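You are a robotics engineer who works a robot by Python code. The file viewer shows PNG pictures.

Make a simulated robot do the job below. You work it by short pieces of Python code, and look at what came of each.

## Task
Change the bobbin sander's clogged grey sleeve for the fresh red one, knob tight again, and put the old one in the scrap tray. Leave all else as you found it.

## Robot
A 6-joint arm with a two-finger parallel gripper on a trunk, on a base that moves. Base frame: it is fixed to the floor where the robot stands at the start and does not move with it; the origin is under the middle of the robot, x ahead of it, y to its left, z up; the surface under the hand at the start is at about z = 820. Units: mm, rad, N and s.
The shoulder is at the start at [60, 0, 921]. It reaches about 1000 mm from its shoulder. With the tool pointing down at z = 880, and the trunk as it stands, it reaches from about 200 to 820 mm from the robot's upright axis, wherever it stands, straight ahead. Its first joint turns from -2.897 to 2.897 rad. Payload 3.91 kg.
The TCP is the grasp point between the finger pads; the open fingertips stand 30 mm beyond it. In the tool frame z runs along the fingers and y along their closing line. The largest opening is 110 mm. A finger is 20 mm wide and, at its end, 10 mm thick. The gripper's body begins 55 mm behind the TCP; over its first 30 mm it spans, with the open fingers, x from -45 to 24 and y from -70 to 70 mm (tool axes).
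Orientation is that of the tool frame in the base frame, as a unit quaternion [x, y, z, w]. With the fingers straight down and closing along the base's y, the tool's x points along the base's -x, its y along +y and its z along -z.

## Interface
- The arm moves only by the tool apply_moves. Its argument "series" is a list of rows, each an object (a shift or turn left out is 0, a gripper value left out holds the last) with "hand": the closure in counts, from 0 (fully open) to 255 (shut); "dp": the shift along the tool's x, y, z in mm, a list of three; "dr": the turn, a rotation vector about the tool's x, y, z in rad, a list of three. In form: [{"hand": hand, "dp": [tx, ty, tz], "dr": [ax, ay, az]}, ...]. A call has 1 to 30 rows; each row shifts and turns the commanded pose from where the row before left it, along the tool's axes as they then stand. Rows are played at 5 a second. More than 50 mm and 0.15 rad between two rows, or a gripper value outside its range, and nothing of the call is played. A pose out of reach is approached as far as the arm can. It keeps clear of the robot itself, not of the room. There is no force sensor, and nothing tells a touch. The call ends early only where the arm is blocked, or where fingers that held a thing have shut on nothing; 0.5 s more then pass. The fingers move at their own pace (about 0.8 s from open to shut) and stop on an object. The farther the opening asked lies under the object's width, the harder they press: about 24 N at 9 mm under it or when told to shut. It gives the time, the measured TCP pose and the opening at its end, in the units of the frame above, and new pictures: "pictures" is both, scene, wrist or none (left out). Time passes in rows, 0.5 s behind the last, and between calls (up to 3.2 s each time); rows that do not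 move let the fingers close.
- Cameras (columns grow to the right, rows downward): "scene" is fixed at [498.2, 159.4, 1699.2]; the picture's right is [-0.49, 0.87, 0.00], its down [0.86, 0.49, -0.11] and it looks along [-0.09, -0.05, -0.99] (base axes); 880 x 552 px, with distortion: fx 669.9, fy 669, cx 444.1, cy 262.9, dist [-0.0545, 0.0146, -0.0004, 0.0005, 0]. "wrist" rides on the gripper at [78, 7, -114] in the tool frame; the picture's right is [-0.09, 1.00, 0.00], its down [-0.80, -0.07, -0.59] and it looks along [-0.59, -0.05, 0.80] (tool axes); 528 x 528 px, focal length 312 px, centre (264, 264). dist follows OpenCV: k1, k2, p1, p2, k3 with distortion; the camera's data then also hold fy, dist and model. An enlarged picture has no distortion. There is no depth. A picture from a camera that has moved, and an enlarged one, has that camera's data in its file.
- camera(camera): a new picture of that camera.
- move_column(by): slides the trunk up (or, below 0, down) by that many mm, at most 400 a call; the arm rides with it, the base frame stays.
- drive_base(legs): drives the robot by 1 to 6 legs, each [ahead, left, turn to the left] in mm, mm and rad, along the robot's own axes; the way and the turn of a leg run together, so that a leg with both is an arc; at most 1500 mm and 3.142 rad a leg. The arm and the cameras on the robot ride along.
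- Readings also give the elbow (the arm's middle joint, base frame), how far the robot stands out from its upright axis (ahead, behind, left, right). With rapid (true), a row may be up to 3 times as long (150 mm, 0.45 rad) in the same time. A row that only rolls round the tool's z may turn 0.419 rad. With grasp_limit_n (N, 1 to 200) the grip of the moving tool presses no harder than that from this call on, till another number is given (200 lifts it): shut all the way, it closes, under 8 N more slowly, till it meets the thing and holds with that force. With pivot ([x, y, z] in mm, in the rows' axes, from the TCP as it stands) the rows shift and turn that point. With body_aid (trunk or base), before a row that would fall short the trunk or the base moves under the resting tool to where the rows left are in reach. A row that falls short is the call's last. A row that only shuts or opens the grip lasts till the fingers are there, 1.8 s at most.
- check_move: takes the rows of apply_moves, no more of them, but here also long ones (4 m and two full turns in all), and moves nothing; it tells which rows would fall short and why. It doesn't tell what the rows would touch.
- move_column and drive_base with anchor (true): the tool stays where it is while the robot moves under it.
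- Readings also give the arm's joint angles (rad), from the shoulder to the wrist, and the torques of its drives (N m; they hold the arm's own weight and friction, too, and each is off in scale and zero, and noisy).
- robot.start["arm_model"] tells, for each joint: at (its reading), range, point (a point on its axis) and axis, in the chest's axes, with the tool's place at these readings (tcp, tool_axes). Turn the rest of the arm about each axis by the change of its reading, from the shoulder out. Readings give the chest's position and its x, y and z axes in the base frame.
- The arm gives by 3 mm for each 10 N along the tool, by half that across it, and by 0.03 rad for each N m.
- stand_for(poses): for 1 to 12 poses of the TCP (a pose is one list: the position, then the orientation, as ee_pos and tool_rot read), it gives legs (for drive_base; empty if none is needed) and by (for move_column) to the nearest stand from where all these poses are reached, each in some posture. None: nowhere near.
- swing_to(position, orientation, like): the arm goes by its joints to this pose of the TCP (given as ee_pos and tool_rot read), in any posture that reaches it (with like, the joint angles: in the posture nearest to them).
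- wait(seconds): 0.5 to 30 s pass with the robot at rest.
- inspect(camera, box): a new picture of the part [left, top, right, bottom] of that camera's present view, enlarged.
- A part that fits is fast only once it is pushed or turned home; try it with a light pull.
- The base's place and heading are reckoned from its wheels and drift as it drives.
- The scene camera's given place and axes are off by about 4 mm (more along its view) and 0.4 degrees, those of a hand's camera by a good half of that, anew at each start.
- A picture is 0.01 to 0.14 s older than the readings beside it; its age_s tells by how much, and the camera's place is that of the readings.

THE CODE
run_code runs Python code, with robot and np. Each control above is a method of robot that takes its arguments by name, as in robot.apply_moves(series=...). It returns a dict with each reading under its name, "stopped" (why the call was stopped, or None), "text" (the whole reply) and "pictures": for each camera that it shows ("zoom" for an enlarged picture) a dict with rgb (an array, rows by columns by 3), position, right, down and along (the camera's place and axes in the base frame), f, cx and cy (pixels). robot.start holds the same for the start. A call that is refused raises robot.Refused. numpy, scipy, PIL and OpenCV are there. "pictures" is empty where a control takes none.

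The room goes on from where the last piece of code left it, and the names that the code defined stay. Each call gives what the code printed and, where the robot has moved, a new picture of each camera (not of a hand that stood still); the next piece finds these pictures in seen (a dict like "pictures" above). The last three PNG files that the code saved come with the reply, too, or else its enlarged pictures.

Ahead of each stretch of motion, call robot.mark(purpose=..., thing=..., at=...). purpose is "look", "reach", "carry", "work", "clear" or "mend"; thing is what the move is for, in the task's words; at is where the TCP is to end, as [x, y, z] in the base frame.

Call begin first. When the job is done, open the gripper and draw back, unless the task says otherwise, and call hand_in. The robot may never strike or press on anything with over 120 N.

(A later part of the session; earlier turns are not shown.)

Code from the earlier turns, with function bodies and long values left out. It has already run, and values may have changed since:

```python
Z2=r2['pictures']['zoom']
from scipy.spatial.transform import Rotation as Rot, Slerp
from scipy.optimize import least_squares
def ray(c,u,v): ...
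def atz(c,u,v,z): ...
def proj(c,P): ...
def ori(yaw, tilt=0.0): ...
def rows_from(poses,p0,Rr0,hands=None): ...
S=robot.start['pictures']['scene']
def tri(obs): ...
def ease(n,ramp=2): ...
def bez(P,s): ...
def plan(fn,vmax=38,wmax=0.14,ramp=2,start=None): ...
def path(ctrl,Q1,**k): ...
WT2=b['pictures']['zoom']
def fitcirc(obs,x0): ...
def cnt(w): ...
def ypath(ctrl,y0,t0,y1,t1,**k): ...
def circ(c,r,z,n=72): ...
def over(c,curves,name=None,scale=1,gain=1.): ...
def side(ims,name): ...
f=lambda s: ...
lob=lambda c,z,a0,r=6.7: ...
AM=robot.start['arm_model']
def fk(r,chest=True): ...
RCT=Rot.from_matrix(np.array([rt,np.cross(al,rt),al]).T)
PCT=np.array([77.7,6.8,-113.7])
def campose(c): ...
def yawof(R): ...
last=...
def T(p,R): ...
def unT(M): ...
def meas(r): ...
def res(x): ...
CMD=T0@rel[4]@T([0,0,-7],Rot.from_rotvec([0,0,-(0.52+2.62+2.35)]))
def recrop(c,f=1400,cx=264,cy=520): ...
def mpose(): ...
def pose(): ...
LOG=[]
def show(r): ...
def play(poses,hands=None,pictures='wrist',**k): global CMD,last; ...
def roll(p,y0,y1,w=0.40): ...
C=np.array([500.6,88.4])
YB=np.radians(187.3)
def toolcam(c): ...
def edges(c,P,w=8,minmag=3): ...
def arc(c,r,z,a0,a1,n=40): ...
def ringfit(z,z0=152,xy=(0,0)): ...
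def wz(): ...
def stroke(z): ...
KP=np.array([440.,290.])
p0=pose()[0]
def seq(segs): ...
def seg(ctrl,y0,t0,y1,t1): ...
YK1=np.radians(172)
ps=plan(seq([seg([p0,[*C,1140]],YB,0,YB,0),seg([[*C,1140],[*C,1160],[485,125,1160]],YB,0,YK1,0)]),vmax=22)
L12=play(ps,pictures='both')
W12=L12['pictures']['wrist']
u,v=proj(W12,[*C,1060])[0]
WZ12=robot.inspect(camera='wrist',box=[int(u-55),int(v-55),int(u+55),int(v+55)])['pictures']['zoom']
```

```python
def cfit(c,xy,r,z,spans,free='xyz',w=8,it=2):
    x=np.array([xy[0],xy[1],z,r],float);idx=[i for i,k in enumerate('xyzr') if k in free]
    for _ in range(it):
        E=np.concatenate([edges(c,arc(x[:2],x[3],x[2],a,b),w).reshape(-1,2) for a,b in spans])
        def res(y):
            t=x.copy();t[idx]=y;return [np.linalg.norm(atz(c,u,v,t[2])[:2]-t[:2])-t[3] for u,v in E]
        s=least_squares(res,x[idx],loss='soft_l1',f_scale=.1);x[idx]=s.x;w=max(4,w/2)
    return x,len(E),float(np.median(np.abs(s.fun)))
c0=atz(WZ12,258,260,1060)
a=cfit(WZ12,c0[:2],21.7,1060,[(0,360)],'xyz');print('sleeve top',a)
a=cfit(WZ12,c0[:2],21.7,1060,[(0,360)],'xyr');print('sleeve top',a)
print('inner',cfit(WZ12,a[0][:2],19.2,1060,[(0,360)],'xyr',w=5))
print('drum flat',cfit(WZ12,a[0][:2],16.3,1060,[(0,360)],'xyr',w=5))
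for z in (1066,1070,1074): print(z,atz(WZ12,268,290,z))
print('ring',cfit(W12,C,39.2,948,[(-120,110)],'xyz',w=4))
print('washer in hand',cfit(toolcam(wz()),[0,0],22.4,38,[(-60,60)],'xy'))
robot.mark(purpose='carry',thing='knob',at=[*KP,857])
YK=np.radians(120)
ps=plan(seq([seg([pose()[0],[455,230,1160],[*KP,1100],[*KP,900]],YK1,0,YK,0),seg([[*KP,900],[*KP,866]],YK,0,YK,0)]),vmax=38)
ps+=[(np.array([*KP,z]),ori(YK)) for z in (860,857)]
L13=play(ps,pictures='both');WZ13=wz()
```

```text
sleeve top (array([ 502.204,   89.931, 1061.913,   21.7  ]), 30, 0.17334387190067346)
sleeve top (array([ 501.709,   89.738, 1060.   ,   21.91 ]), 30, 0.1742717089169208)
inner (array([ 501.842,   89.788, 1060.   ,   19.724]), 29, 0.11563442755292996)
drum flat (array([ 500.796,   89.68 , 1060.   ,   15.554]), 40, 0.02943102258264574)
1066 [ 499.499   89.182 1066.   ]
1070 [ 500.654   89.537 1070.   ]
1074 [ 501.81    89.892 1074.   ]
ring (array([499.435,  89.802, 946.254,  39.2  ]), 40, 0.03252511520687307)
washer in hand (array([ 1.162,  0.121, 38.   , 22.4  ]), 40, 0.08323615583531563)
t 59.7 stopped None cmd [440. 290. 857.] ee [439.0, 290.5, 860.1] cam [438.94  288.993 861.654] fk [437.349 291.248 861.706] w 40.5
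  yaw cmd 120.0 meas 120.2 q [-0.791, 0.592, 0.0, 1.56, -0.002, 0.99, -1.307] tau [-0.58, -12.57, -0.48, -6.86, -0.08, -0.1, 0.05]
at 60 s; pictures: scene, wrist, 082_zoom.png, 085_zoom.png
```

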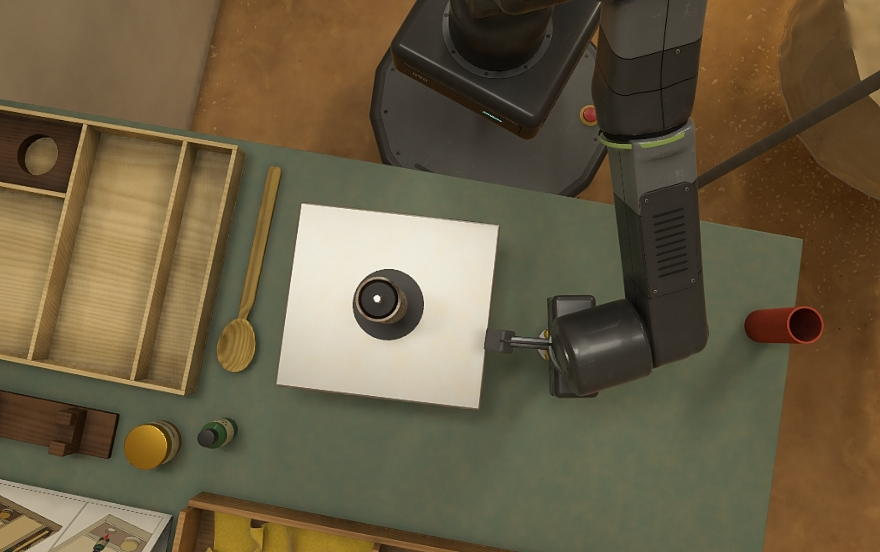

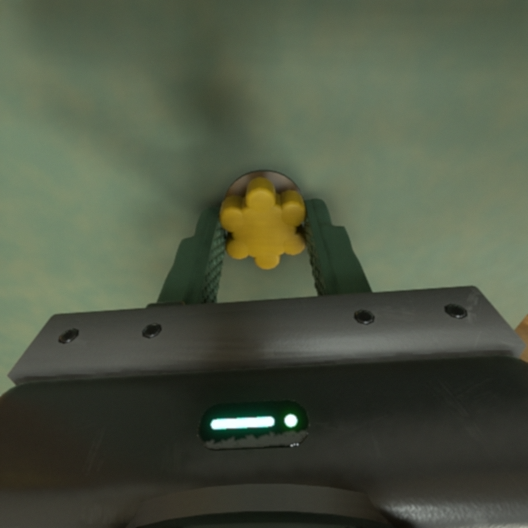

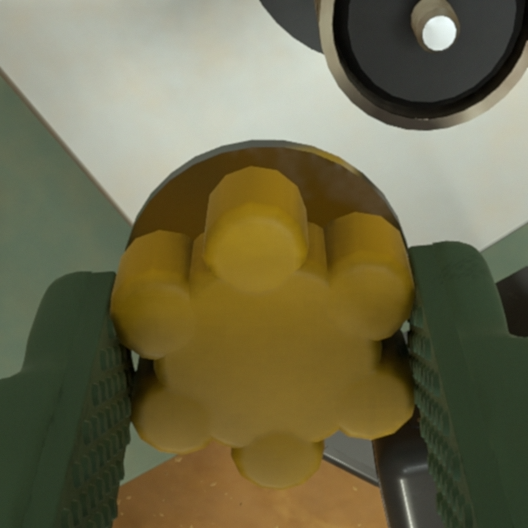

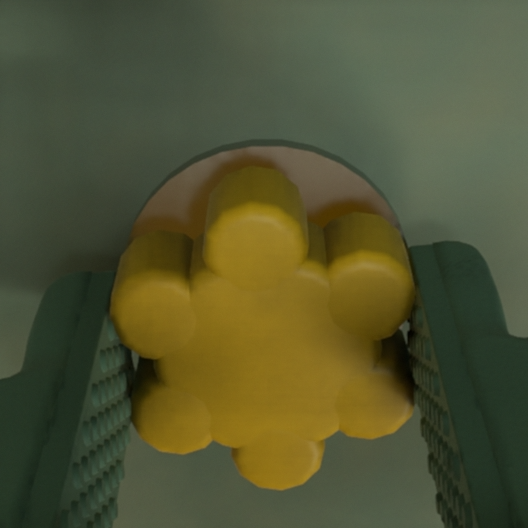

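```python
Z13=robot.inspect(camera='scene',box=[335,260,435,345])['pictures']['zoom']
c0=np.array([500.2,87.6])
print('sleeve top',cfit(Z13,c0,21.7,1058,[(0,360)],'xyr',w=6),'inner',cfit(Z13,c0,19.4,1058,[(0,360)],'xyr',w=5),'flat',cfit(Z13,c0,15.6,1058,[(0,360)],'xyr',w=5),'ring',cfit(Z13,c0,39.5,946,[(0,180)],'xyr',w=8))
JI=[0,1,3,4,5,6];RNG=np.array(AM['range'])
def ik(p,R,q0):
    def res(x):
        q=np.zeros(7);q[JI]=x;a,M=fk(q);return np.r_[a-p,(Rot.from_matrix(M)*R.inv()).as_rotvec()*300]
    s=least_squares(res,np.array(q0)[JI]);q=np.zeros(7);q[JI]=s.x;return q,np.abs(s.fun).max()
def jpts(q):
    out=[]
    for j in range(7):
        p=np.array(AM['point'][j],float)
        for i in range(j-1,-1,-1):
            ax=np.array(AM['axis'][i],float)
            if not ax.any():continue
            o=np.array(AM['point'][i]);p=o+Rot.from_rotvec(ax/np.linalg.norm(ax)*(q[i]-AM['at'][i])).apply(p-o)
        out.append(p+[0,0,921])
    return np.array(out)
def trace(ps,q=None,every=3):
    q=np.array(last['joint angles']) if q is None else q
    for i,(p,R) in enumerate(ps):
        q1,e=ik(p,R,q);dq=np.abs(q1-q).max();q=q1
        bad=((q<RNG[:,0]-1e-6)|(q>RNG[:,1]+1e-6)).any()
        if i%every==0 or i==len(ps)-1 or bad or e>1: J=jpts(q);print(i,np.round(p),np.round(q[JI],2),'dq %.2f err %.1f'%(dq,e),'BAD' if bad else '','elb',np.round(J[3]),'wr',np.round(J[5]))
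    return q
YG=np.radians(112);TG=-np.radians(45);RG=ori(YG,TG);zg=RG.apply([0,0,1])
PG=np.array([*C,1030])-14*zg
PRE=PG-50*zg
ps1=plan(seq([seg([[*KP,860],[*KP,895]],YK,0,YK,0),seg([[*KP,895],[*KP,1100],PRE-90*zg,PRE],YK,0,YG,TG)]))
q=trace(ps1);print(len(ps1))
UP=PG+[0,0,150]
q=trace([(PG,RG),(UP,RG)],q,1)
RT=ori(np.radians(32),np.radians(41));zt=RT.apply([0,0,1]);PT=np.array([700,612,852])-14*zt
ps2=path([UP+[0,0,30],[640,520,1150],PT+[0,0,90]],RT,start=(UP,RG));q=trace(ps2+[(PT,RT)],q,2);print(len(ps2))
```

```text
sleeve top (array([ 500.238,   87.894, 1058.   ,   21.614]), 40, 0.02804326804933055) inner (array([ 500.241,   87.884, 1058.   ,   19.231]), 40, 0.02323026901851577) flat (array([ 500.237,   88.001, 1058.   ,   16.013]), 40, 0.0353785030349858) ring (array([500.163,  88.29 , 946.   ,  40.217]), 40, 0.03360599128962605)
0 [440. 290. 872.] [-0.79  0.58  1.54  0.    1.02 -1.31] dq 0.03 err 0.0  elb [ 196.  138. 1308.] wr [ 440.  290. 1077.]
3 [441. 285. 968.] [-0.82  0.47  1.43 -0.1   1.28 -1.22] dq 0.10 err 0.0  elb [ 160.  109. 1328.] wr [ 431.  304. 1171.]
6 [ 449.  249. 1068.] [-0.84  0.39  1.31 -0.3   1.56 -1.18] dq 0.09 err 0.0  elb [ 137.   87. 1338.] wr [ 420.  307. 1262.]
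9 [ 474.  158. 1096.] [-0.76  0.36  1.42 -0.62  1.63 -1.16] dq 0.12 err 0.0  elb [ 134.   72. 1342.] wr [ 423.  275. 1256.]
11 [ 484.  130. 1075.] [-0.73  0.38  1.51 -0.73  1.58 -1.11] dq 0.03 err 0.0  elb [ 143.   75. 1339.] wr [ 429.  265. 1220.]
12
0 [ 497.   98. 1040.] [-0.65  0.4   1.6  -0.76  1.45 -1.09] dq 0.13 err 0.0  elb [ 154.   73. 1337.] wr [ 443.  232. 1185.]
1 [ 497.   98. 1190.] [-0.65  0.31  1.27 -0.77  1.74 -1.37] dq 0.33 err 0.0  elb [ 127.   52. 1346.] wr [ 443.  232. 1335.]
0 [ 497.   98. 1192.] [-0.64  0.31  1.25 -0.74  1.75 -1.35] dq 0.03 err 0.0  elb [ 127.   52. 1346.] wr [ 445.  229. 1341.]
2 [ 505.  121. 1197.] [-0.64  0.34  1.13 -0.61  1.78 -1.2 ] dq 0.09 err 0.0  elb [ 138.   59. 1343.] wr [ 459.  229. 1365.]
4 [ 526.  183. 1191.] [-0.67  0.43  0.96 -0.45  1.79 -0.97] dq 0.12 err 0.0  elb [ 165.   84. 1333.] wr [ 482.  259. 1376.]
6 [ 551.  253. 1176.] [-0.71  0.54  0.81 -0.34  1.76 -0.75] dq 0.11 err 0.0  elb [ 193.  115. 1317.] wr [ 504.  301. 1369.]
8 [ 576.  321. 1156.] [-0.75  0.64  0.68 -0.27  1.7  -0.55] dq 0.10 err 0.0  elb [ 219.  149. 1295.] wr [ 523.  345. 1353.]
10 [ 600.  388. 1131.] [-0.78  0.75  0.56 -0.21  1.62 -0.37] dq 0.09 err 0.0  elb [ 242.  183. 1269.] wr [ 540.  390. 1327.]
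12 [ 625.  453. 1100.] [-0.82  0.87  0.44 -0.19  1.51 -0.2 ] dq 0.09 err 0.0  elb [ 262.  216. 1237.] wr [ 554.  433. 1291.]
14 [ 649.  514. 1061.] [-0.84  0.99  0.35 -0.18  1.38 -0.02] dq 0.09 err 0.0  elb [ 280.  249. 1199.] wr [ 566.  475. 1245.]
16 [ 672.  567. 1013.] [-0.87  1.1   0.3  -0.2   1.2   0.17] dq 0.10 err 0.0  elb [ 293.  276. 1160.] wr [ 575.  511. 1185.]
18 [689. 602. 964.] [-0.88  1.18  0.32 -0.25  0.99  0.36] dq 0.09 err 0.0  elb [ 300.  293. 1130.] wr [ 578.  533. 1121.]
20 [692. 607. 863.] [-0.88  1.25  0.48 -0.31  0.75  0.48] dq 0.19 err 0.0  elb [ 308.  304. 1104.] wr [ 578.  536. 1017.]
20
at 60 s; pictures: 087_zoom.png
```

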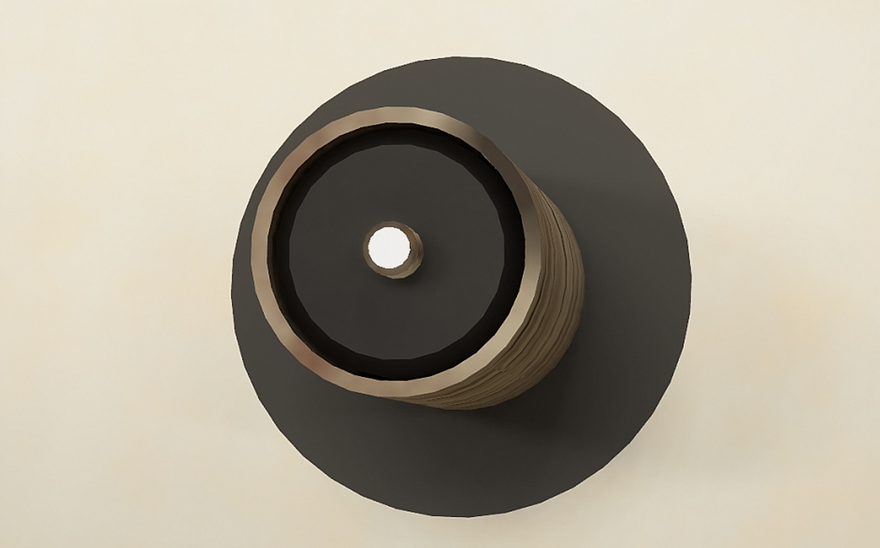

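```python
Z14=robot.inspect(camera='scene',box=[465,295,605,385])['pictures']['zoom']
print(L13['pictures']['wrist']['position'],proj(Z14,L13['pictures']['wrist']['position']))
print(atz(S,486,340,946))
```

```text
[471.9 218.7 975.6] [[251.916 274.131]]
[480.623 203.323 946.   ]
at 60 s; pictures: 088_zoom.png
```

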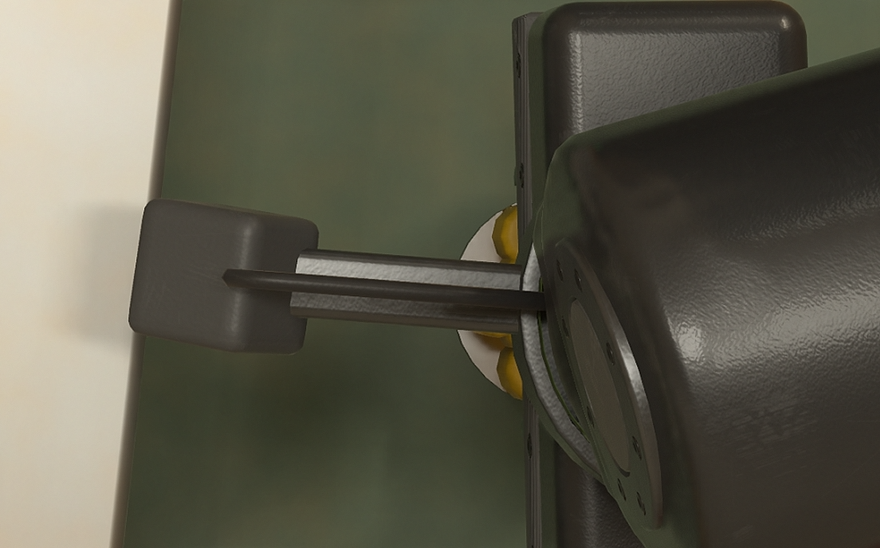

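```python
robot.mark(purpose='clear',thing='knob',at=[*KP,860])
play([(np.array([*KP,859.5]),ori(YK))]*2,[None,cnt(68)],pictures='none')
robot.mark(purpose='reach',thing='clogged grey sleeve',at=[float(x) for x in PG])
ps=plan(seq([seg([[*KP,859.5],[*KP,895]],YK,0,YK,0),seg([[*KP,895],[*KP,1100],PRE-90*zg,PRE],YK,0,YG,TG),seg([PRE,PG],YG,TG,YG,TG)]),ramp=3)
L14=play(ps,pictures='both');W14=L14['pictures']['wrist']
WZ14=robot.inspect(camera='wrist',box=[173,140,353,320])['pictures']['zoom']
```

```text
t 61.4 stopped None cmd [440.  290.  859.5] ee [440.0, 290.4, 861.6] cam [441.593 290.764 861.217] fk [439.419 289.948 861.273] w 68.9
  yaw cmd 120.0 meas 120.1 q [-0.789, 0.592, 0.0, 1.559, -0.003, 0.991, -1.307] tau [0.85, -17.67, -0.44, -8.84, -0.67, 0.19, -0.02]
t 64.6 stopped None cmd [ 496.892   97.579 1039.899] ee [496.6, 96.0, 1042.1] cam [ 496.641   96.151 1041.406] fk [ 495.75    96.288 1041.911] w 68.9
  yaw cmd 112.0 meas 111.8 q [-0.649, 0.386, 0.0, 1.604, -0.759, 1.45, -1.091] tau [0.17, -13.51, -0.56, -10.18, -1.26, 0.43, -0.01]
at 65 s; pictures: scene, wrist, 093_zoom.png
```

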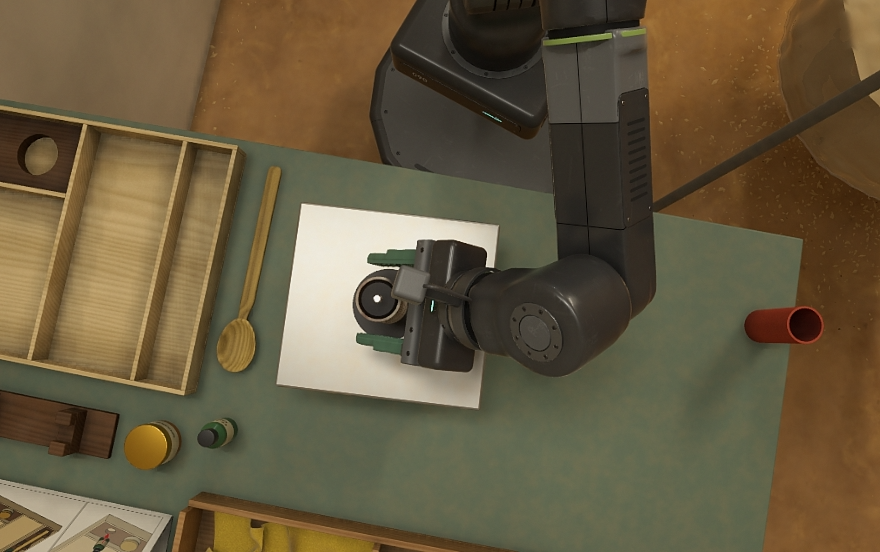

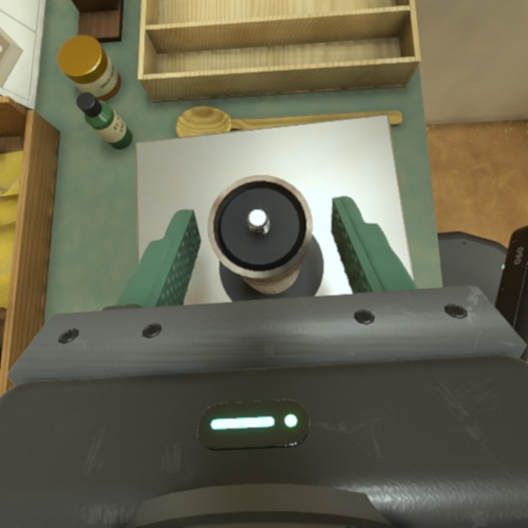

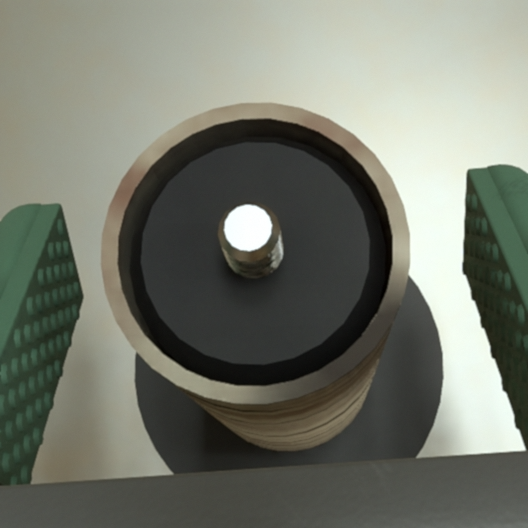

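```python
def cmdcam(c,TT=None):
    p,R=unT(CMD if TT is None else TT);M=(R*RCT).as_matrix();d=dict(c);d.update(position=p+R.apply(PCT),right=M[:,0],down=M[:,1],along=M[:,2]);return d
c=cmdcam(WZ14);c0=atz(c,257,254,1057)
a=cfit(c,c0[:2],21.6,1057,[(0,360)],'xyz');print(a,RG.inv().apply(np.r_[a[0][:2],1030]-PG))
print('inner',cfit(c,a[0][:2],19.2,a[0][2],[(0,360)],'xyr',w=5),'flat',cfit(c,a[0][:2],16,a[0][2],[(0,360)],'xyr',w=5))
print('ring',cfit(c,a[0][:2],40,945,[(0,50),(180,215)],'xyz',w=8))
off=RG.inv().apply(np.r_[a[0][:2],1030]-PG)[1]-0.3
assert abs(off)<2.5
robot.mark(purpose='work',thing='clogged grey sleeve (pull off)',at=[float(x) for x in PG+[0,0,150]])
PG2=PG+RG.apply([0,off,0])
ps=[(PG,RG)]+[(PG2+[0,0,z],RG) for z in (3,10,20,30,36)]
L15=play(ps,[255]+[None]*5,pictures='both')
WZ15=robot.inspect(camera='wrist',box=[173,140,353,320])['pictures']['zoom']
```

```text
(array([ 500.118,   89.92 , 1053.846,   21.6  ]), 33, 0.15221683828619348) [-1.124 -0.122 12.876]
inner (array([ 500.545,   89.528, 1053.846,   18.829]), 40, 0.029168560664571075) flat (array([ 500.366,   89.776, 1053.846,   15.674]), 40, 0.028218002984346846)
ring (array([500.446,  89.621, 940.029,  40.   ]), 77, 0.03966957517316416)
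t 66.6 stopped None cmd [ 497.283   97.737 1075.899] ee [497.0, 97.5, 1075.7] cam [ 497.824   97.545 1075.705] fk [ 495.09    97.47  1076.495] w 42.1
  yaw cmd 112.0 meas 112.0 q [-0.651, 0.361, 0.0, 1.534, -0.752, 1.525, -1.155] tau [0.52, -12.97, 0.15, -12.02, -1.58, 0.06, -0.01]
at 67 s; pictures: scene, wrist, 097_zoom.png
```

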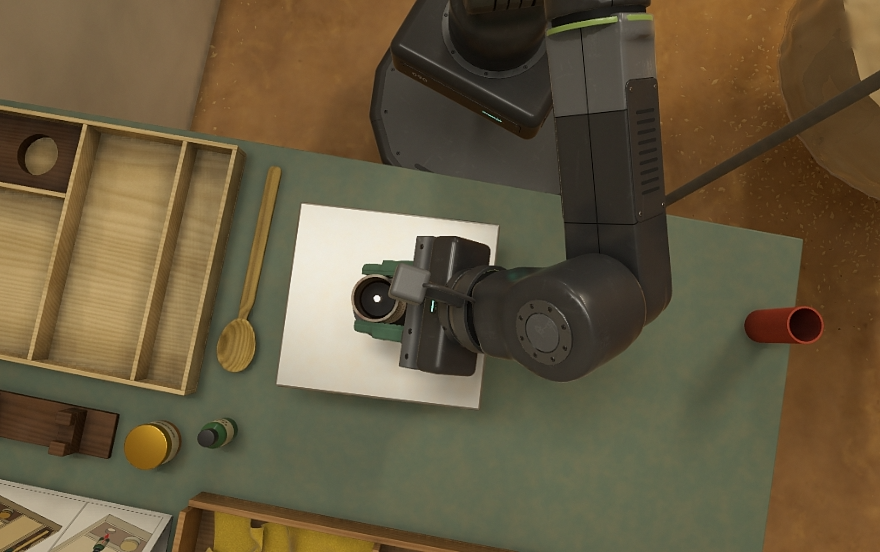

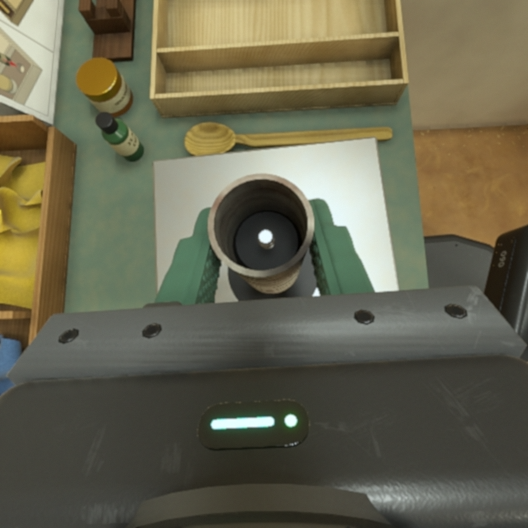

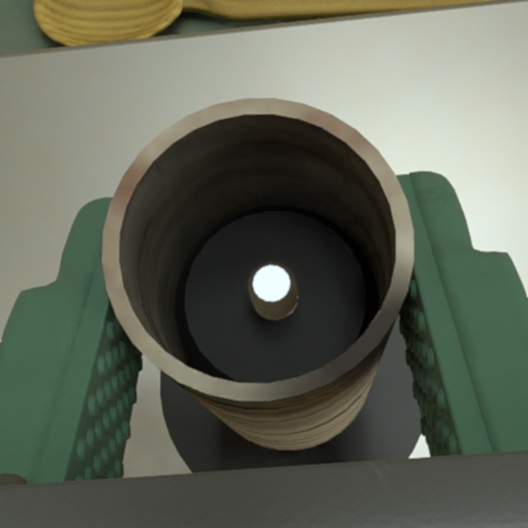

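```python
UP=PG2+[0,0,140];p0=pose()[0];sl=Slerp([0,1],Rot.concatenate([RG,RT]))
ctrl=[UP,UP+[0,0,45],[640,520,1150],PT+[0,0,80]]
ps=plan(seq([lambda s:(bez([p0,UP],s),RG),lambda s:(bez(ctrl,s),sl(float(np.clip(s*s*(3-2*s),0,1))))]),vmax=42,ramp=3)
print(len(ps),robot.check_move(series=rows_from(ps,*pose()))['text'])
robot.mark(purpose='carry',thing='clogged grey sleeve to the scrap tray',at=[float(x) for x in PT])
L16=play(ps,pictures='both');W16=L16['pictures']['wrist'];print(L16['text'])
WZ16=robot.inspect(camera='wrist',box=[100,0,430,330])['pictures']['zoom']
Z16=robot.inspect(camera='scene',box=[335,260,435,345])['pictures']['zoom']
```

```text
22 every row is in reach
t 71.6 stopped None cmd [692.211 607.133 942.566] ee [691.4, 607.2, 944.2] cam [693.075 607.13  944.907] fk [691.325 607.617 945.503] w 42.1
  yaw cmd 32.0 meas 32.3 q [-0.887, 1.183, 0.0, 0.377, -0.274, 0.909, 0.419] tau [0.71, -30.36, -0.55, -12.62, -1.02, -0.5, 0.02]
time_s: 71.6
ee_pos: [691.4, 607.2, 944.2]
tool_rot: [-0.26, 0.9, 0.094, 0.337]
gripper_width: 42.1
joint angles: [-0.887, 1.183, 0.0, 0.377, -0.274, 0.909, 0.419]
joint torques: [0.71, -30.36, -0.55, -12.62, -1.02, -0.5, 0.02]
elbow: [298.4, 293.8, 1130.6]
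joints allow a turn about the tool's z of: [2.443, -3.316]
trunk travel left (down, up): [-336.0, 204.0]
robot x, y, heading: [-0.3, 0.1, 0.0]
stands out: [731.0, 280.0, 647.0, 280.0]
chest position: [1.6, 2.4, 921.2]
chest axes: [[1.0, 0.0, -0.0014], [0.0, 1.0, -0.0021], [0.0014, 0.0021, 1.0]]
at 72 s; pictures: scene, wrist, 102_zoom.png, 103_zoom.png
```

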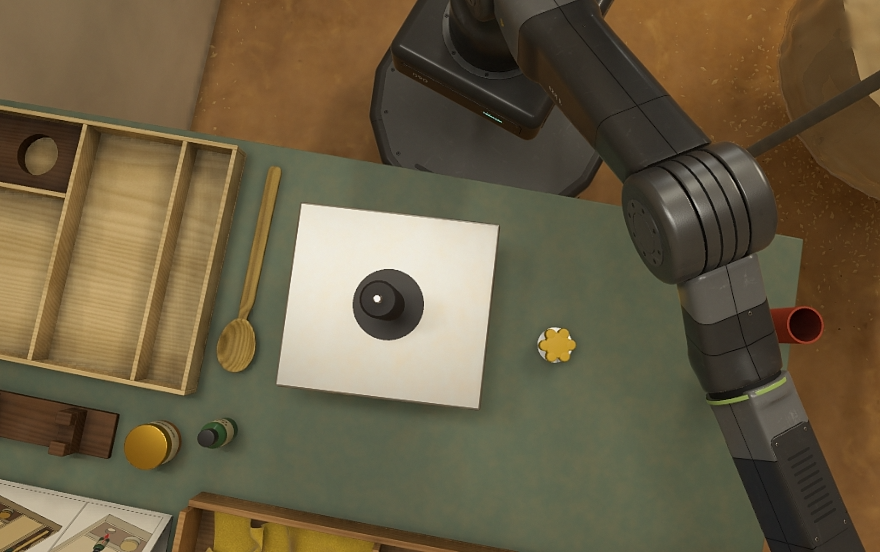

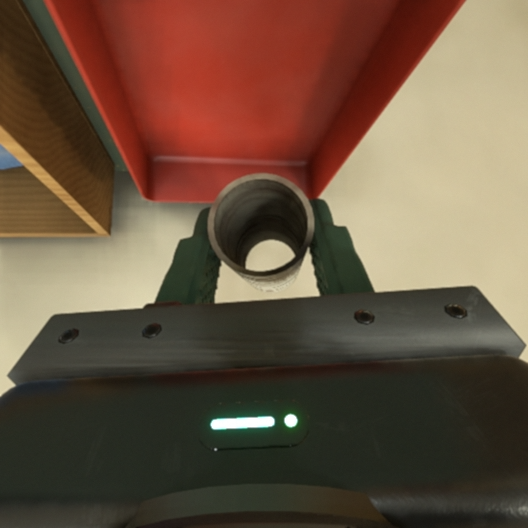

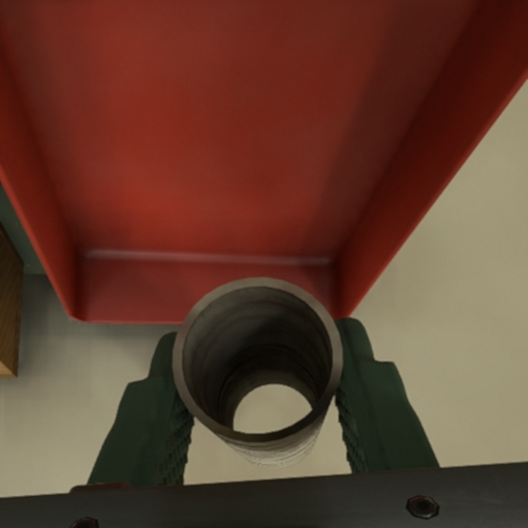

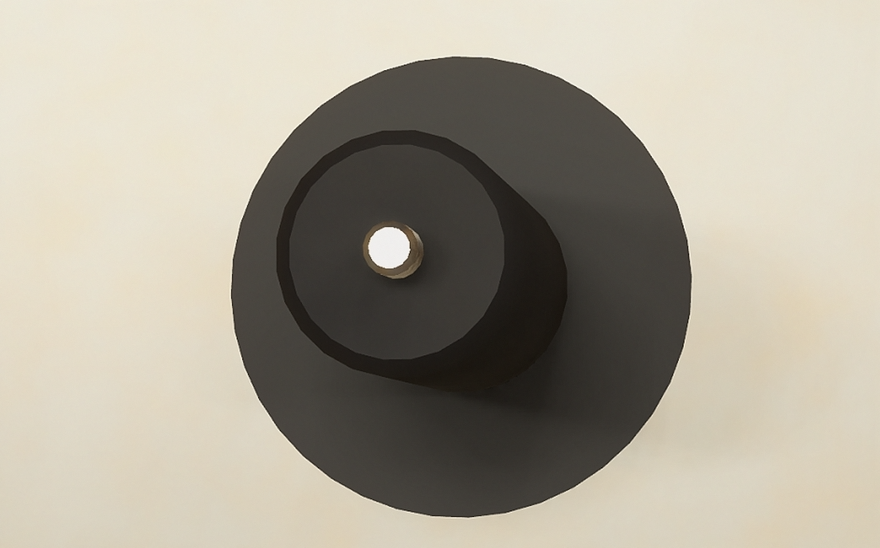

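```python
print('far-left rim',tri([(WZ16,70,320),(WT2,50,309)]))
print('far-right rim',tri([(WZ16,346,322),(WT2,205,392)]))
print('far-right floor',tri([(WZ16,334,261),(WT2,207,338)]))
for z in (858,862): print(z,[atz(W16,*uv,z) for uv in [(47,0),(142,198),(317,200),(466,0)]],[atz(WT2,*uv,z) for uv in [(320,208),(452,316),(205,392),(50,308)]])
print('floor',[atz(WZ16,*uv,823) for uv in [(84,253),(334,261)]])
print('bin',[atz(W16,*uv,868) for uv in [(110,234),(0,125)]])
c=toolcam(WZ16);print(proj(c,RG.inv().apply(np.array([500.4,89.7,1054])-PG2)))
# lowest points at the planned pose
ax=RG.inv().apply([0,0,-1]);top=RG.inv().apply(np.array([500.4,89.7,1055])-PG2);bot=top+112*ax
for nm,x in [('top',top),('bot',bot),('tip',[10,0,30]),('bodyL',[24,70,-55]),('bodyR',[24,-70,-55]),('cam',[92,7,-108])]: print(nm,PT+RT.apply(x))
```

```text
far-left rim (array([831.181, 574.186, 869.454]), [array([1.244, 4.592]), array([ 1.156, -3.882])])
far-right rim (array([789.653, 719.875, 863.266]), [array([0.858, 3.141]), array([ 0.373, -2.765])])
far-right floor (array([787.399, 713.007, 826.212]), [array([0.258, 2.332]), array([ 0.658, -1.866])])
858 [array([689.249, 520.989, 858.   ]), array([847.814, 574.014, 858.   ]), array([793.054, 723.325, 858.   ]), array([620.454, 662.14 , 858.   ])] [array([653.204, 528.977, 858.   ]), array([607.769, 669.839, 858.   ]), array([795.519, 734.465, 858.   ]), array([843.717, 596.163, 858.   ])]
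862 [array([685.553, 521.691, 862.   ]), array([838.918, 572.978, 862.   ]), array([785.954, 717.393, 862.   ]), array([619.013, 658.215, 862.   ])] [array([651.432, 523.037, 862.   ]), array([606.44 , 662.528, 862.   ]), array([792.363, 726.525, 862.   ]), array([840.093, 589.569, 862.   ])]
floor [array([838.325, 580.396, 823.   ]), array([789.685, 714.804, 823.   ])]
bin [array([928.346, 553.068, 868.   ]), array([762.107, 494.535, 868.   ])]
[[257.301 360.543]]
top [678.862 598.934 855.021]
bot [773.612 658.14  847.208]
tip [702.502 613.563 833.364]
bodyL [609.155 637.776 888.33 ]
bodyR [683.344 519.05  888.33 ]
cam [569.531 538.728 883.717]
at 72 s; pictures: none, as the robot has not moved
```

```python
RT2=ori(np.radians(30),np.radians(43));PT2=np.array([688.,600.,0]);PT2[2]=824+21.6-RT2.apply(bot)[2]-1.5
for nm,x in [('top',top),('bot',bot),('tip',[10,0,30]),('bodyL',[24,70,-55]),('bodyR',[24,-70,-55]),('cam',[92,7,-108])]: print(nm,PT2+RT2.apply(x))
ps=path([PT2+[0,0,4]],RT2,vmax=22,ramp=2)+[(PT2,RT2)]
robot.mark(purpose='carry',thing='clogged grey sleeve to the scrap tray',at=[float(x) for x in PT2])
L17=play(ps)
```

```text
top [674.61  592.408 848.009]
bot [771.545 648.374 844.1  ]
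tip [699.385 606.573 827.335]
bodyL [605.315 633.091 879.952]
bodyR [675.315 511.847 879.952]
cam [562.442 535.592 872.338]
t 73.5 stopped None cmd [688.    600.    856.096] ee [687.5, 599.0, 857.2] cam [687.277 598.445 858.22 ] fk [686.867 599.929 857.272] w 42.1
  yaw cmd 30.0 meas 30.1 q [-0.888, 1.208, 0.0, 0.611, -0.408, 0.644, 0.6] tau [0.16, -29.02, 0.27, -11.56, -0.96, -0.43, -0.01]
at 73 s; pictures: scene, wrist
```

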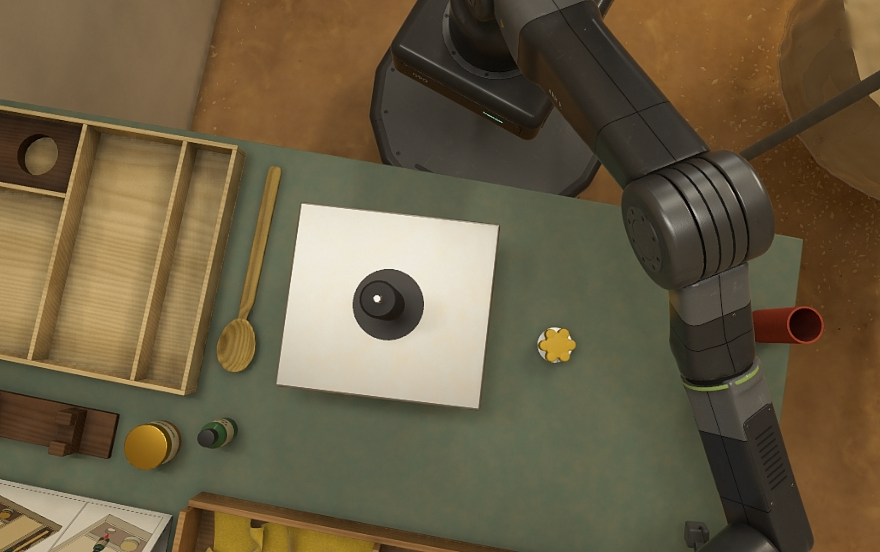

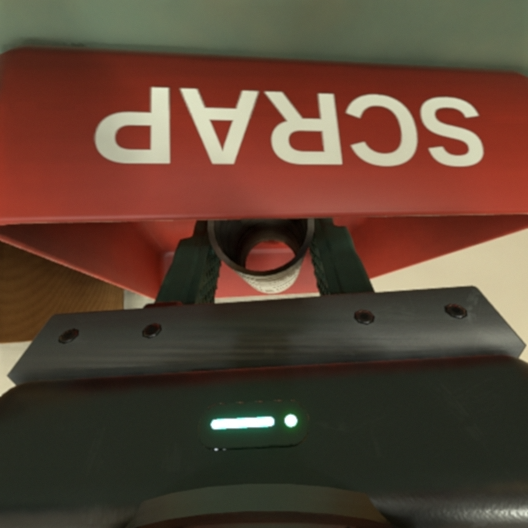

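```python
a=cfit(Z2,[283.4,518.1],21.65,932,[(0,360)],'xyr',w=4);print(a)
print(tri([(Z2,287,278),(W12,81,278)]))
RC=np.array([284.5,518.5]);YR=np.radians(15);RR=ori(YR,TG);zr=RR.apply([0,0,1])
PR=np.array([*RC,932-26])-13*zr
PU=PT2+[-25,-14,125];RU=ori(np.radians(28),np.radians(22))
psA=plan(seq([seg([PT2,PT2+[0,0,30]],np.radians(30),np.radians(43),np.radians(30),np.radians(43)),seg([PT2+[0,0,30],PT2+[0,0,90],PU],np.radians(30),np.radians(43),np.radians(28),np.radians(22))]),vmax=32)
q=trace(psA)
PRE2=PR-45*zr
psB=plan(seg([PU,PU+[-45,-20,50],PRE2-120*zr,PRE2],np.radians(28),np.radians(22),YR,TG),start=(PU,RU));q=trace(psB+[(PR,RR),(PR+[0,0,60],RR)],q,2)
psC=plan(seg([PR,PR+[0,0,200],[400,330,1230],PG+[0,0,150]],YR,TG,YG,TG),start=(PR,RR));trace(psC,q,2)
robot.mark(purpose='clear',thing='clogged grey sleeve',at=[float(x) for x in PU])
L18=play([(PT2,RT2)]+psA,[cnt(68)]+[None]*len(psA))
```

```text
(array([283.317, 518.15 , 932.   ,  21.681]), 40, 0.0361197503745565)
(array([286.003, 514.319, 829.551]), [array([-0.135,  0.268]), array([0.039, 0.014])])
0 [688. 600. 865.] [-0.89  1.21  0.58 -0.4   0.67  0.59] dq 0.03 err 0.0  elb [ 302.  300. 1118.] wr [ 567.  530. 1015.]
3 [683. 597. 934.] [-0.89  1.24  0.25 -0.23  1.11  0.42] dq 0.23 err 0.0  elb [ 306.  302. 1110.] wr [ 584.  542. 1105.]
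4 [675. 593. 959.] [-0.88  1.31 -0.01 -0.18  1.39  0.38] dq 0.28 err 0.0 BAD elb [ 315.  311. 1081.] wr [ 591.  547. 1140.]
5 [668. 589. 974.] [-0.88  1.38 -0.23 -0.16  1.59  0.36] dq 0.22 err 2.5 BAD elb [ 322.  319. 1051.] wr [ 591.  546. 1160.]
6 [663. 586. 981.] [-0.88  1.37 -0.23 -0.14  1.63  0.36] dq 0.04 err 4.5 BAD elb [ 321.  318. 1056.] wr [ 589.  543. 1168.]
0 [657. 584. 987.] [-0.88  1.36 -0.23 -0.13  1.67  0.37] dq 0.05 err 6.9 BAD elb [ 319.  317. 1060.] wr [ 587.  542. 1175.]
1 [641. 579. 997.] [-0.89  1.34 -0.23 -0.1   1.77  0.39] dq 0.10 err 10.3 BAD elb [ 316.  317. 1067.] wr [ 581.  541. 1189.]
2 [ 608.  573. 1008.] [-0.9   1.32 -0.24 -0.05  1.92  0.45] dq 0.15 err 12.3 BAD elb [ 310.  318. 1075.] wr [ 570.  545. 1204.]
3 [ 571.  567. 1014.] [-0.92  1.31 -0.26  0.01  2.06  0.51] dq 0.14 err 11.1 BAD elb [ 303.  321. 1080.] wr [ 559.  552. 1213.]
4 [ 533.  562. 1015.] [-0.94  1.31 -0.27  0.08  2.19  0.6 ] dq 0.12 err 7.4 BAD elb [ 296.  325. 1081.] wr [ 548.  561. 1215.]
5 [ 496.  557. 1014.] [-0.96  1.32 -0.29  0.18  2.3   0.7 ] dq 0.11 err 1.4 BAD elb [ 291.  331. 1078.] wr [ 538.  572. 1213.]
6 [ 458.  552. 1009.] [-0.98  1.17  0.05  0.24  2.19  0.75] dq 0.33 err 0.0 BAD elb [ 269.  312. 1137.] wr [ 522.  575. 1202.]
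7 [ 422.  547. 1000.] [-1.    1.09  0.22  0.33  2.16  0.8 ] dq 0.18 err 0.0 BAD elb [ 254.  301. 1164.] wr [ 505.  575. 1185.]
8 [386. 542. 988.] [-1.01  1.04  0.37  0.41  2.13  0.85] dq 0.14 err 0.0 BAD elb [ 243.  294. 1180.] wr [ 489.  574. 1162.]
9 [353. 536. 970.] [-1.02  1.02  0.49  0.5   2.1   0.89] dq 0.12 err 0.0 BAD elb [ 236.  290. 1190.] wr [ 475.  571. 1132.]
10 [333. 531. 956.] [-1.03  1.01  0.56  0.56  2.08  0.91] dq 0.07 err 0.0 BAD elb [ 234.  289. 1192.] wr [ 467.  568. 1106.]
11 [324. 529. 947.] [-1.03  1.01  0.6   0.59  2.07  0.91] dq 0.03 err 0.0 BAD elb [ 234.  289. 1192.] wr [ 464.  567. 1092.]
12 [293. 521. 915.] [-1.06  0.98  0.76  0.58  1.95  0.87] dq 0.16 err 0.0  elb [ 219.  287. 1203.] wr [ 433.  558. 1060.]
13 [293. 521. 975.] [-1.06  0.92  0.68  0.61  2.06  0.94] dq 0.11 err 0.0 BAD elb [ 212.  273. 1220.] wr [ 433.  558. 1120.]
0 [294. 521. 927.] [-1.07  0.97  0.73  0.57  1.99  0.86] dq 0.09 err 0.0  elb [ 217.  287. 1204.] wr [ 432.  563. 1072.]
1 [295. 519. 952.] [-1.08  0.97  0.68  0.55  2.08  0.84] dq 0.08 err 0.0 BAD elb [ 214.  287. 1207.] wr [ 430.  571. 1096.]
2 [298. 512. 987.] [-1.09  0.95  0.6   0.53  2.2   0.79] dq 0.12 err 0.0 BAD elb [ 209.  285. 1210.] wr [ 427.  579. 1132.]
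3 [ 305.  501. 1021.] [-1.09  0.94  0.54  0.48  2.32  0.71] dq 0.12 err 0.0 BAD elb [ 206.  283. 1215.] wr [ 425.  581. 1166.]
4 [ 313.  485. 1053.] [-1.1   0.93  0.5   0.42  2.42  0.61] dq 0.10 err 0.0 BAD elb [ 203.  279. 1220.] wr [ 424.  578. 1198.]
5 [ 323.  465. 1082.] [-1.09  0.9   0.47  0.33  2.5   0.47] dq 0.14 err 0.0 BAD elb [ 200.  273. 1227.] wr [ 423.  570. 1227.]
6 [ 336.  442. 1107.] [-1.09  0.87  0.48  0.21  2.56  0.29] dq 0.18 err 0.0 BAD elb [ 197.  264. 1236.] wr [ 423.  558. 1252.]
7 [ 349.  416. 1129.] [-1.08  0.83  0.51  0.06  2.58  0.08] dq 0.21 err 0.0 BAD elb [ 194.  251. 1247.] wr [ 423.  541. 1274.]
8 [ 363.  388. 1148.] [-1.06  0.79  0.57 -0.1   2.56 -0.14] dq 0.22 err 0.0 BAD elb [ 191.  236. 1260.] wr [ 424.  520. 1293.]
9 [ 378.  358. 1163.] [-1.04  0.74  0.64 -0.25  2.52 -0.35] dq 0.21 err 0.0 BAD elb [ 187.  218. 1273.] wr [ 425.  496. 1308.]
10 [ 393.  328. 1175.] [-1.01  0.68  0.72 -0.37  2.46 -0.53] dq 0.19 err 0.0 BAD elb [ 183.  197. 1286.] wr [ 426.  469. 1320.]
11 [ 408.  296. 1185.] [-0.97  0.63  0.8  -0.47  2.38 -0.7 ] dq 0.16 err 0.0 BAD elb [ 178.  175. 1299.] wr [ 428.  440. 1330.]
12 [ 423.  264. 1192.] [-0.93  0.57  0.89 -0.56  2.3  -0.84] dq 0.14 err 0.0 BAD elb [ 172.  152. 1311.] wr [ 430.  408. 1337.]
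13 [ 439.  231. 1196.] [-0.89  0.51  0.97 -0.62  2.2  -0.96] dq 0.12 err 0.0 BAD elb [ 164.  130. 1321.] wr [ 432.  376. 1341.]
14 [ 454.  198. 1198.] [-0.84  0.46  1.05 -0.67  2.1  -1.07] dq 0.11 err 0.0 BAD elb [ 156.  108. 1329.] wr [ 434.  341. 1343.]
16 [ 483.  131. 1195.] [-0.72  0.36  1.2  -0.74  1.87 -1.28] dq 0.12 err 0.0  elb [ 137.   68. 1342.] wr [ 440.  269. 1340.]
18 [ 497.   98. 1190.] [-0.65  0.31  1.27 -0.77  1.74 -1.37] dq 0.04 err 0.0  elb [ 127.   52. 1346.] wr [ 443.  232. 1335.]
t 76.6 stopped None cmd [663.    586.    981.096] ee [672.6, 592.1, 961.0] cam [672.451 591.518 960.819] fk [670.874 593.433 962.213] w 68.5
  yaw cmd 28.0 meas 28.6 q [-0.887, 1.269, 0.0, 0.061, -0.178, 1.36, 0.382] tau [0.04, -29.87, -0.13, -12.61, -1.03, -0.32, -0.03]
at 77 s; pictures: scene, wrist
```

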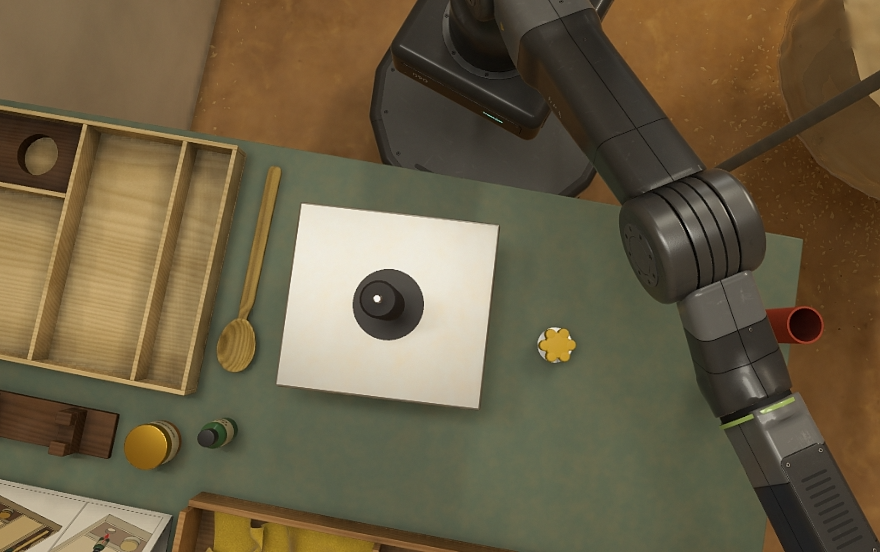

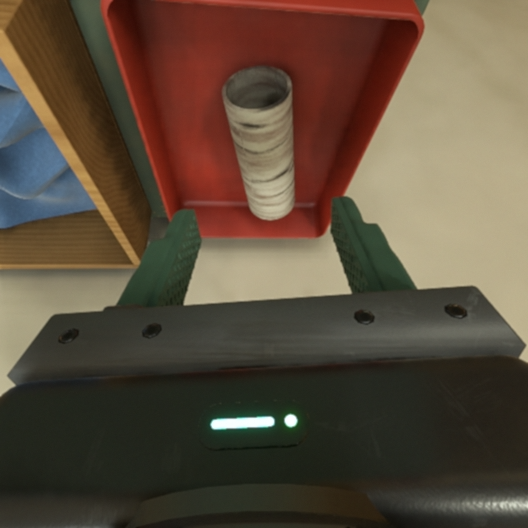

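```python
print(L18['text'])
for p,R in psA[3:]: print(p,R.as_quat())
print(mpose()[0],mpose()[1].as_quat())
pm=(np.array(L18['ee_pos'])+mpose()[0])/2;Rm=Rot.concatenate([Rot.from_quat(L18['tool_rot']),mpose()[1]]).mean()
print((psA[4][1].inv()*Rm).as_rotvec())
YR=np.radians(-45);RR=ori(YR,TG);zr=RR.apply([0,0,1])
PR=np.array([*RC,932-26])-13*zr;PRE2=PR-45*zr
tm=np.arccos(-Rm.apply([0,0,1])[2]);ym=yawof(Rm);print(np.degrees([ym,tm]))
psB=ypath([pm+[-130,-90,30],PRE2-120*zr,PRE2],ym,tm,YR,TG,start=(pm,Rm));q=trace(psB+[(PR,RR)],None,2)
YS=np.radians(-100);RS=ori(YS,TG);zs=RS.apply([0,0,1]);PS=np.array([*C,1030])-13*zs
psC=plan(seg([PR,PR+[0,0,220],[420,290,1230],PS+[0,0,150]],YR,TG,YS,TG),start=(PR,RR));q=trace(psC+[(PS,RS)],q,2)
```

```text
time_s: 76.6
ee_pos: [672.6, 592.1, 961.0]
tool_rot: [-0.24, 0.941, 0.06, 0.231]
gripper_width: 68.5
joint angles: [-0.887, 1.269, 0.0, 0.061, -0.178, 1.36, 0.382]
joint torques: [0.04, -29.87, -0.13, -12.61, -1.03, -0.32, -0.03]
elbow: [309.3, 307.2, 1096.0]
out of reach, approached as far as the arm can: row 7 (row 7: joint 3 at its end (1 is at the shoulder); short by 15.0 mm and 0.07 rad)
joints allow a turn about the tool's z of: [2.618, -3.316]
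trunk travel left (down, up): [-336.0, 204.0]
robot x, y, heading: [-0.3, 0.1, 0.0]
stands out: [712.0, 280.0, 642.0, 280.0]
chest position: [1.6, 2.4, 921.2]
chest axes: [[1.0, 0.0, -0.0013], [0.0, 1.0, -0.0021], [0.0013, 0.0021, 1.0]]
[683.087 597.249 934.379] [-0.241  0.926  0.073  0.28 ]
[675.267 592.869 959.003] [-0.239  0.94   0.06   0.235]
[667.591 588.571 974.109] [-0.238  0.949  0.051  0.202]
[663.    586.    981.096] [-0.237  0.952  0.046  0.185]
[672.451 591.518 960.819] [-0.24   0.941  0.058  0.232]
[-0.001  0.007 -0.   ]
[28.6   27.625]
0 [662. 585. 963.] [-0.89  1.26  0.08 -0.18  1.39  0.42] dq 0.04 err 0.0  elb [ 307.  306. 1101.] wr [ 583.  545. 1148.]
2 [610. 552. 975.] [-0.91  1.12  0.3  -0.16  1.49  0.6 ] dq 0.12 err 0.0  elb [ 282.  288. 1155.] wr [ 555.  535. 1172.]
4 [546. 517. 988.] [-0.93  0.98  0.49 -0.07  1.61  0.82] dq 0.11 err 0.0  elb [ 257.  264. 1202.] wr [ 527.  515. 1192.]
6 [482. 490. 996.] [-0.93  0.86  0.66  0.09  1.67  1.03] dq 0.11 err 0.0  elb [ 235.  236. 1239.] wr [ 503.  488. 1200.]
8 [423. 472. 997.] [-0.92  0.76  0.84  0.28  1.65  1.22] dq 0.10 err 0.0  elb [ 215.  207. 1269.] wr [ 480.  455. 1193.]
10 [371. 468. 987.] [-0.92  0.67  1.02  0.49  1.55  1.37] dq 0.10 err 0.0  elb [ 198.  181. 1289.] wr [ 456.  422. 1168.]
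12 [329. 478. 964.] [-0.91  0.63  1.18  0.71  1.37  1.43] dq 0.11 err 0.0  elb [ 190.  168. 1299.] wr [ 430.  396. 1123.]
14 [314. 490. 947.] [-0.91  0.63  1.26  0.83  1.26  1.42] dq 0.04 err 0.0  elb [ 190.  169. 1298.] wr [ 416.  387. 1092.]
15 [291. 512. 915.] [-0.97  0.68  1.28  0.85  1.18  1.41] dq 0.09 err 0.0  elb [ 190.  190. 1288.] wr [ 394.  410. 1060.]
0 [291. 512. 928.] [-0.97  0.66  1.28  0.85  1.18  1.44] dq 0.03 err 0.0  elb [ 185.  184. 1293.] wr [ 392.  407. 1073.]
2 [296. 503. 988.] [-0.96  0.55  1.27  0.82  1.2   1.6 ] dq 0.09 err 0.0  elb [ 163.  148. 1315.] wr [ 386.  390. 1133.]
4 [ 312.  475. 1055.] [-0.92  0.42  1.26  0.77  1.24  1.76] dq 0.08 err 0.0  elb [ 139.  104. 1334.] wr [ 388.  351. 1200.]
6 [ 336.  431. 1109.] [-0.83  0.32  1.25  0.74  1.29  1.87] dq 0.05 err 0.0  elb [ 118.   65. 1345.] wr [ 396.  299. 1254.]
8 [ 365.  376. 1149.] [-0.71  0.24  1.23  0.73  1.36  1.93] dq 0.06 err 0.0  elb [  99.   35. 1351.] wr [ 409.  238. 1294.]
10 [ 396.  314. 1177.] [-0.56  0.18  1.22  0.73  1.44  1.95] dq 0.08 err 0.0  elb [  84.   16. 1353.] wr [ 424.  172. 1322.]
12 [ 427.  249. 1193.] [-0.39  0.16  1.2   0.74  1.51  1.93] dq 0.09 err 0.0  elb [  78.    8. 1354.] wr [ 440.  105. 1338.]
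14 [ 457.  182. 1198.] [-0.21  0.17  1.17  0.76  1.58  1.89] dq 0.09 err 0.0  elb [  81.    5. 1354.] wr [ 455.   37. 1343.]
16 [ 486.  114. 1195.] [-0.04  0.2   1.15  0.77  1.62  1.84] dq 0.08 err 0.0  elb [  94.    2. 1353.] wr [ 468.  -30. 1340.]
18 [ 499.   79. 1189.] [0.04 0.22 1.14 0.78 1.63 1.81] dq 0.03 err 0.0  elb [ 104.   -2. 1352.] wr [ 474.  -63. 1334.]
19 [ 499.   79. 1039.] [0.04 0.31 1.45 0.8  1.35 1.53] dq 0.31 err 0.0  elb [ 141.   -3. 1346.] wr [ 474.  -63. 1184.]
at 77 s; pictures: none, as the robot has not moved
```

```python
for d in (0,2,4,8,20):
    v=Rm.inv().apply(np.array([0.68,0.69,0.27])*d)
    print(d,robot.check_move(series=[{'dp':[float(x) for x in v]}])['text'])
```

```text
0 every row is in reach
2 every row is in reach
4 every row is in reach
8 would fall short: row 1 (row 1: joint 3 at its end (1 is at the shoulder); short by 7.0 mm and 0.0 rad; the last pose is in reach with the trunk moved by 50.0 mm; with body_aid the robot looks for a place from which the rows are in reach)
20 would fall short: row 1 (row 1: joint 3 at its end (1 is at the shoulder); short by 19.0 mm and 0.0 rad; the last pose is in reach with the trunk moved by 100.0 mm; with body_aid the robot looks for a place from which the rows are in reach)
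at 77 s; pictures: scene, wrist
```

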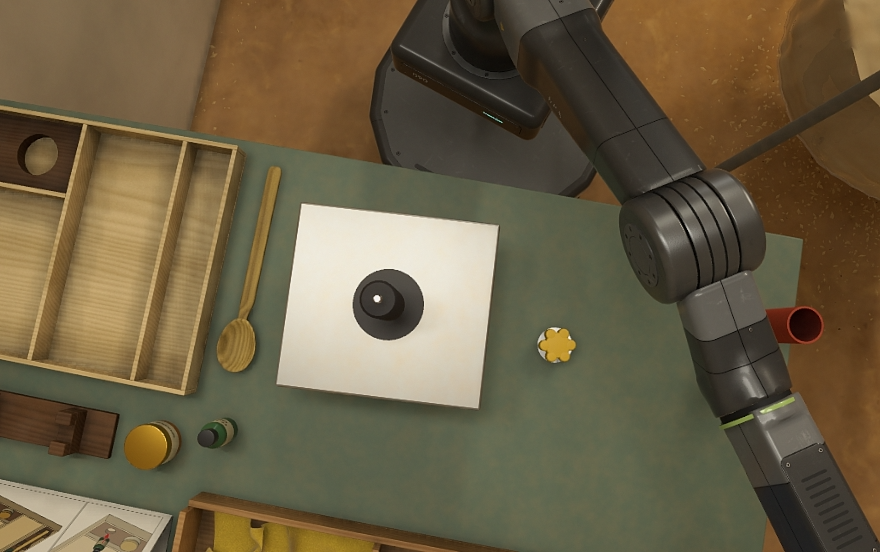

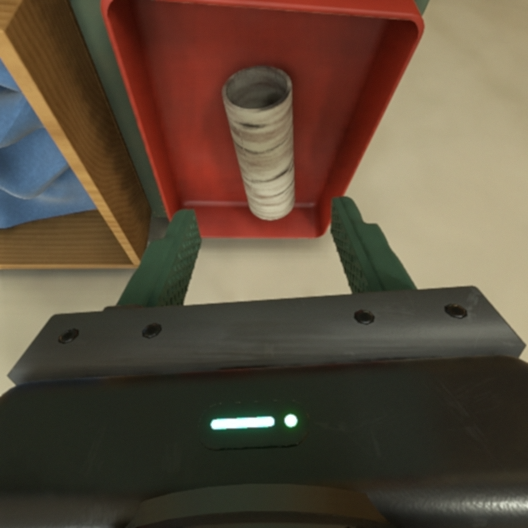

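```python
CMD=T(pm-[0,0,1.5],Rm);LOG0=len(LOG)
ps=ypath([pm+[-130,-90,30],PRE2-120*zr,PRE2],ym,tm,YR,TG)
t=robot.check_move(series=rows_from(ps,*pose()))['text'];print(t);assert t.startswith('every')
robot.mark(purpose='reach',thing='fresh red sleeve',at=[float(x) for x in PR])
L19=play(ps,pictures='both');W19=L19['pictures']['wrist']
u,v=proj(W19,[*RC,932])[0]
WZ19=robot.inspect(camera='wrist',box=[int(u-70),int(v-60),int(u+70),int(v+80)])['pictures']['zoom']
```

```text
every row is in reach
t 80.7 stopped None cmd [313.5   489.5   947.012] ee [314.7, 489.0, 949.5] cam [314.26  488.827 948.826] fk [312.635 489.514 950.396] w 68.5
  yaw cmd -45.0 meas -44.7 q [-0.911, 0.621, 0.0, 1.264, 0.826, 1.258, 1.426] tau [-0.17, -18.76, -0.15, -11.18, 0.16, 0.13, 0.07]
at 81 s; pictures: scene, wrist, 124_zoom.png
```

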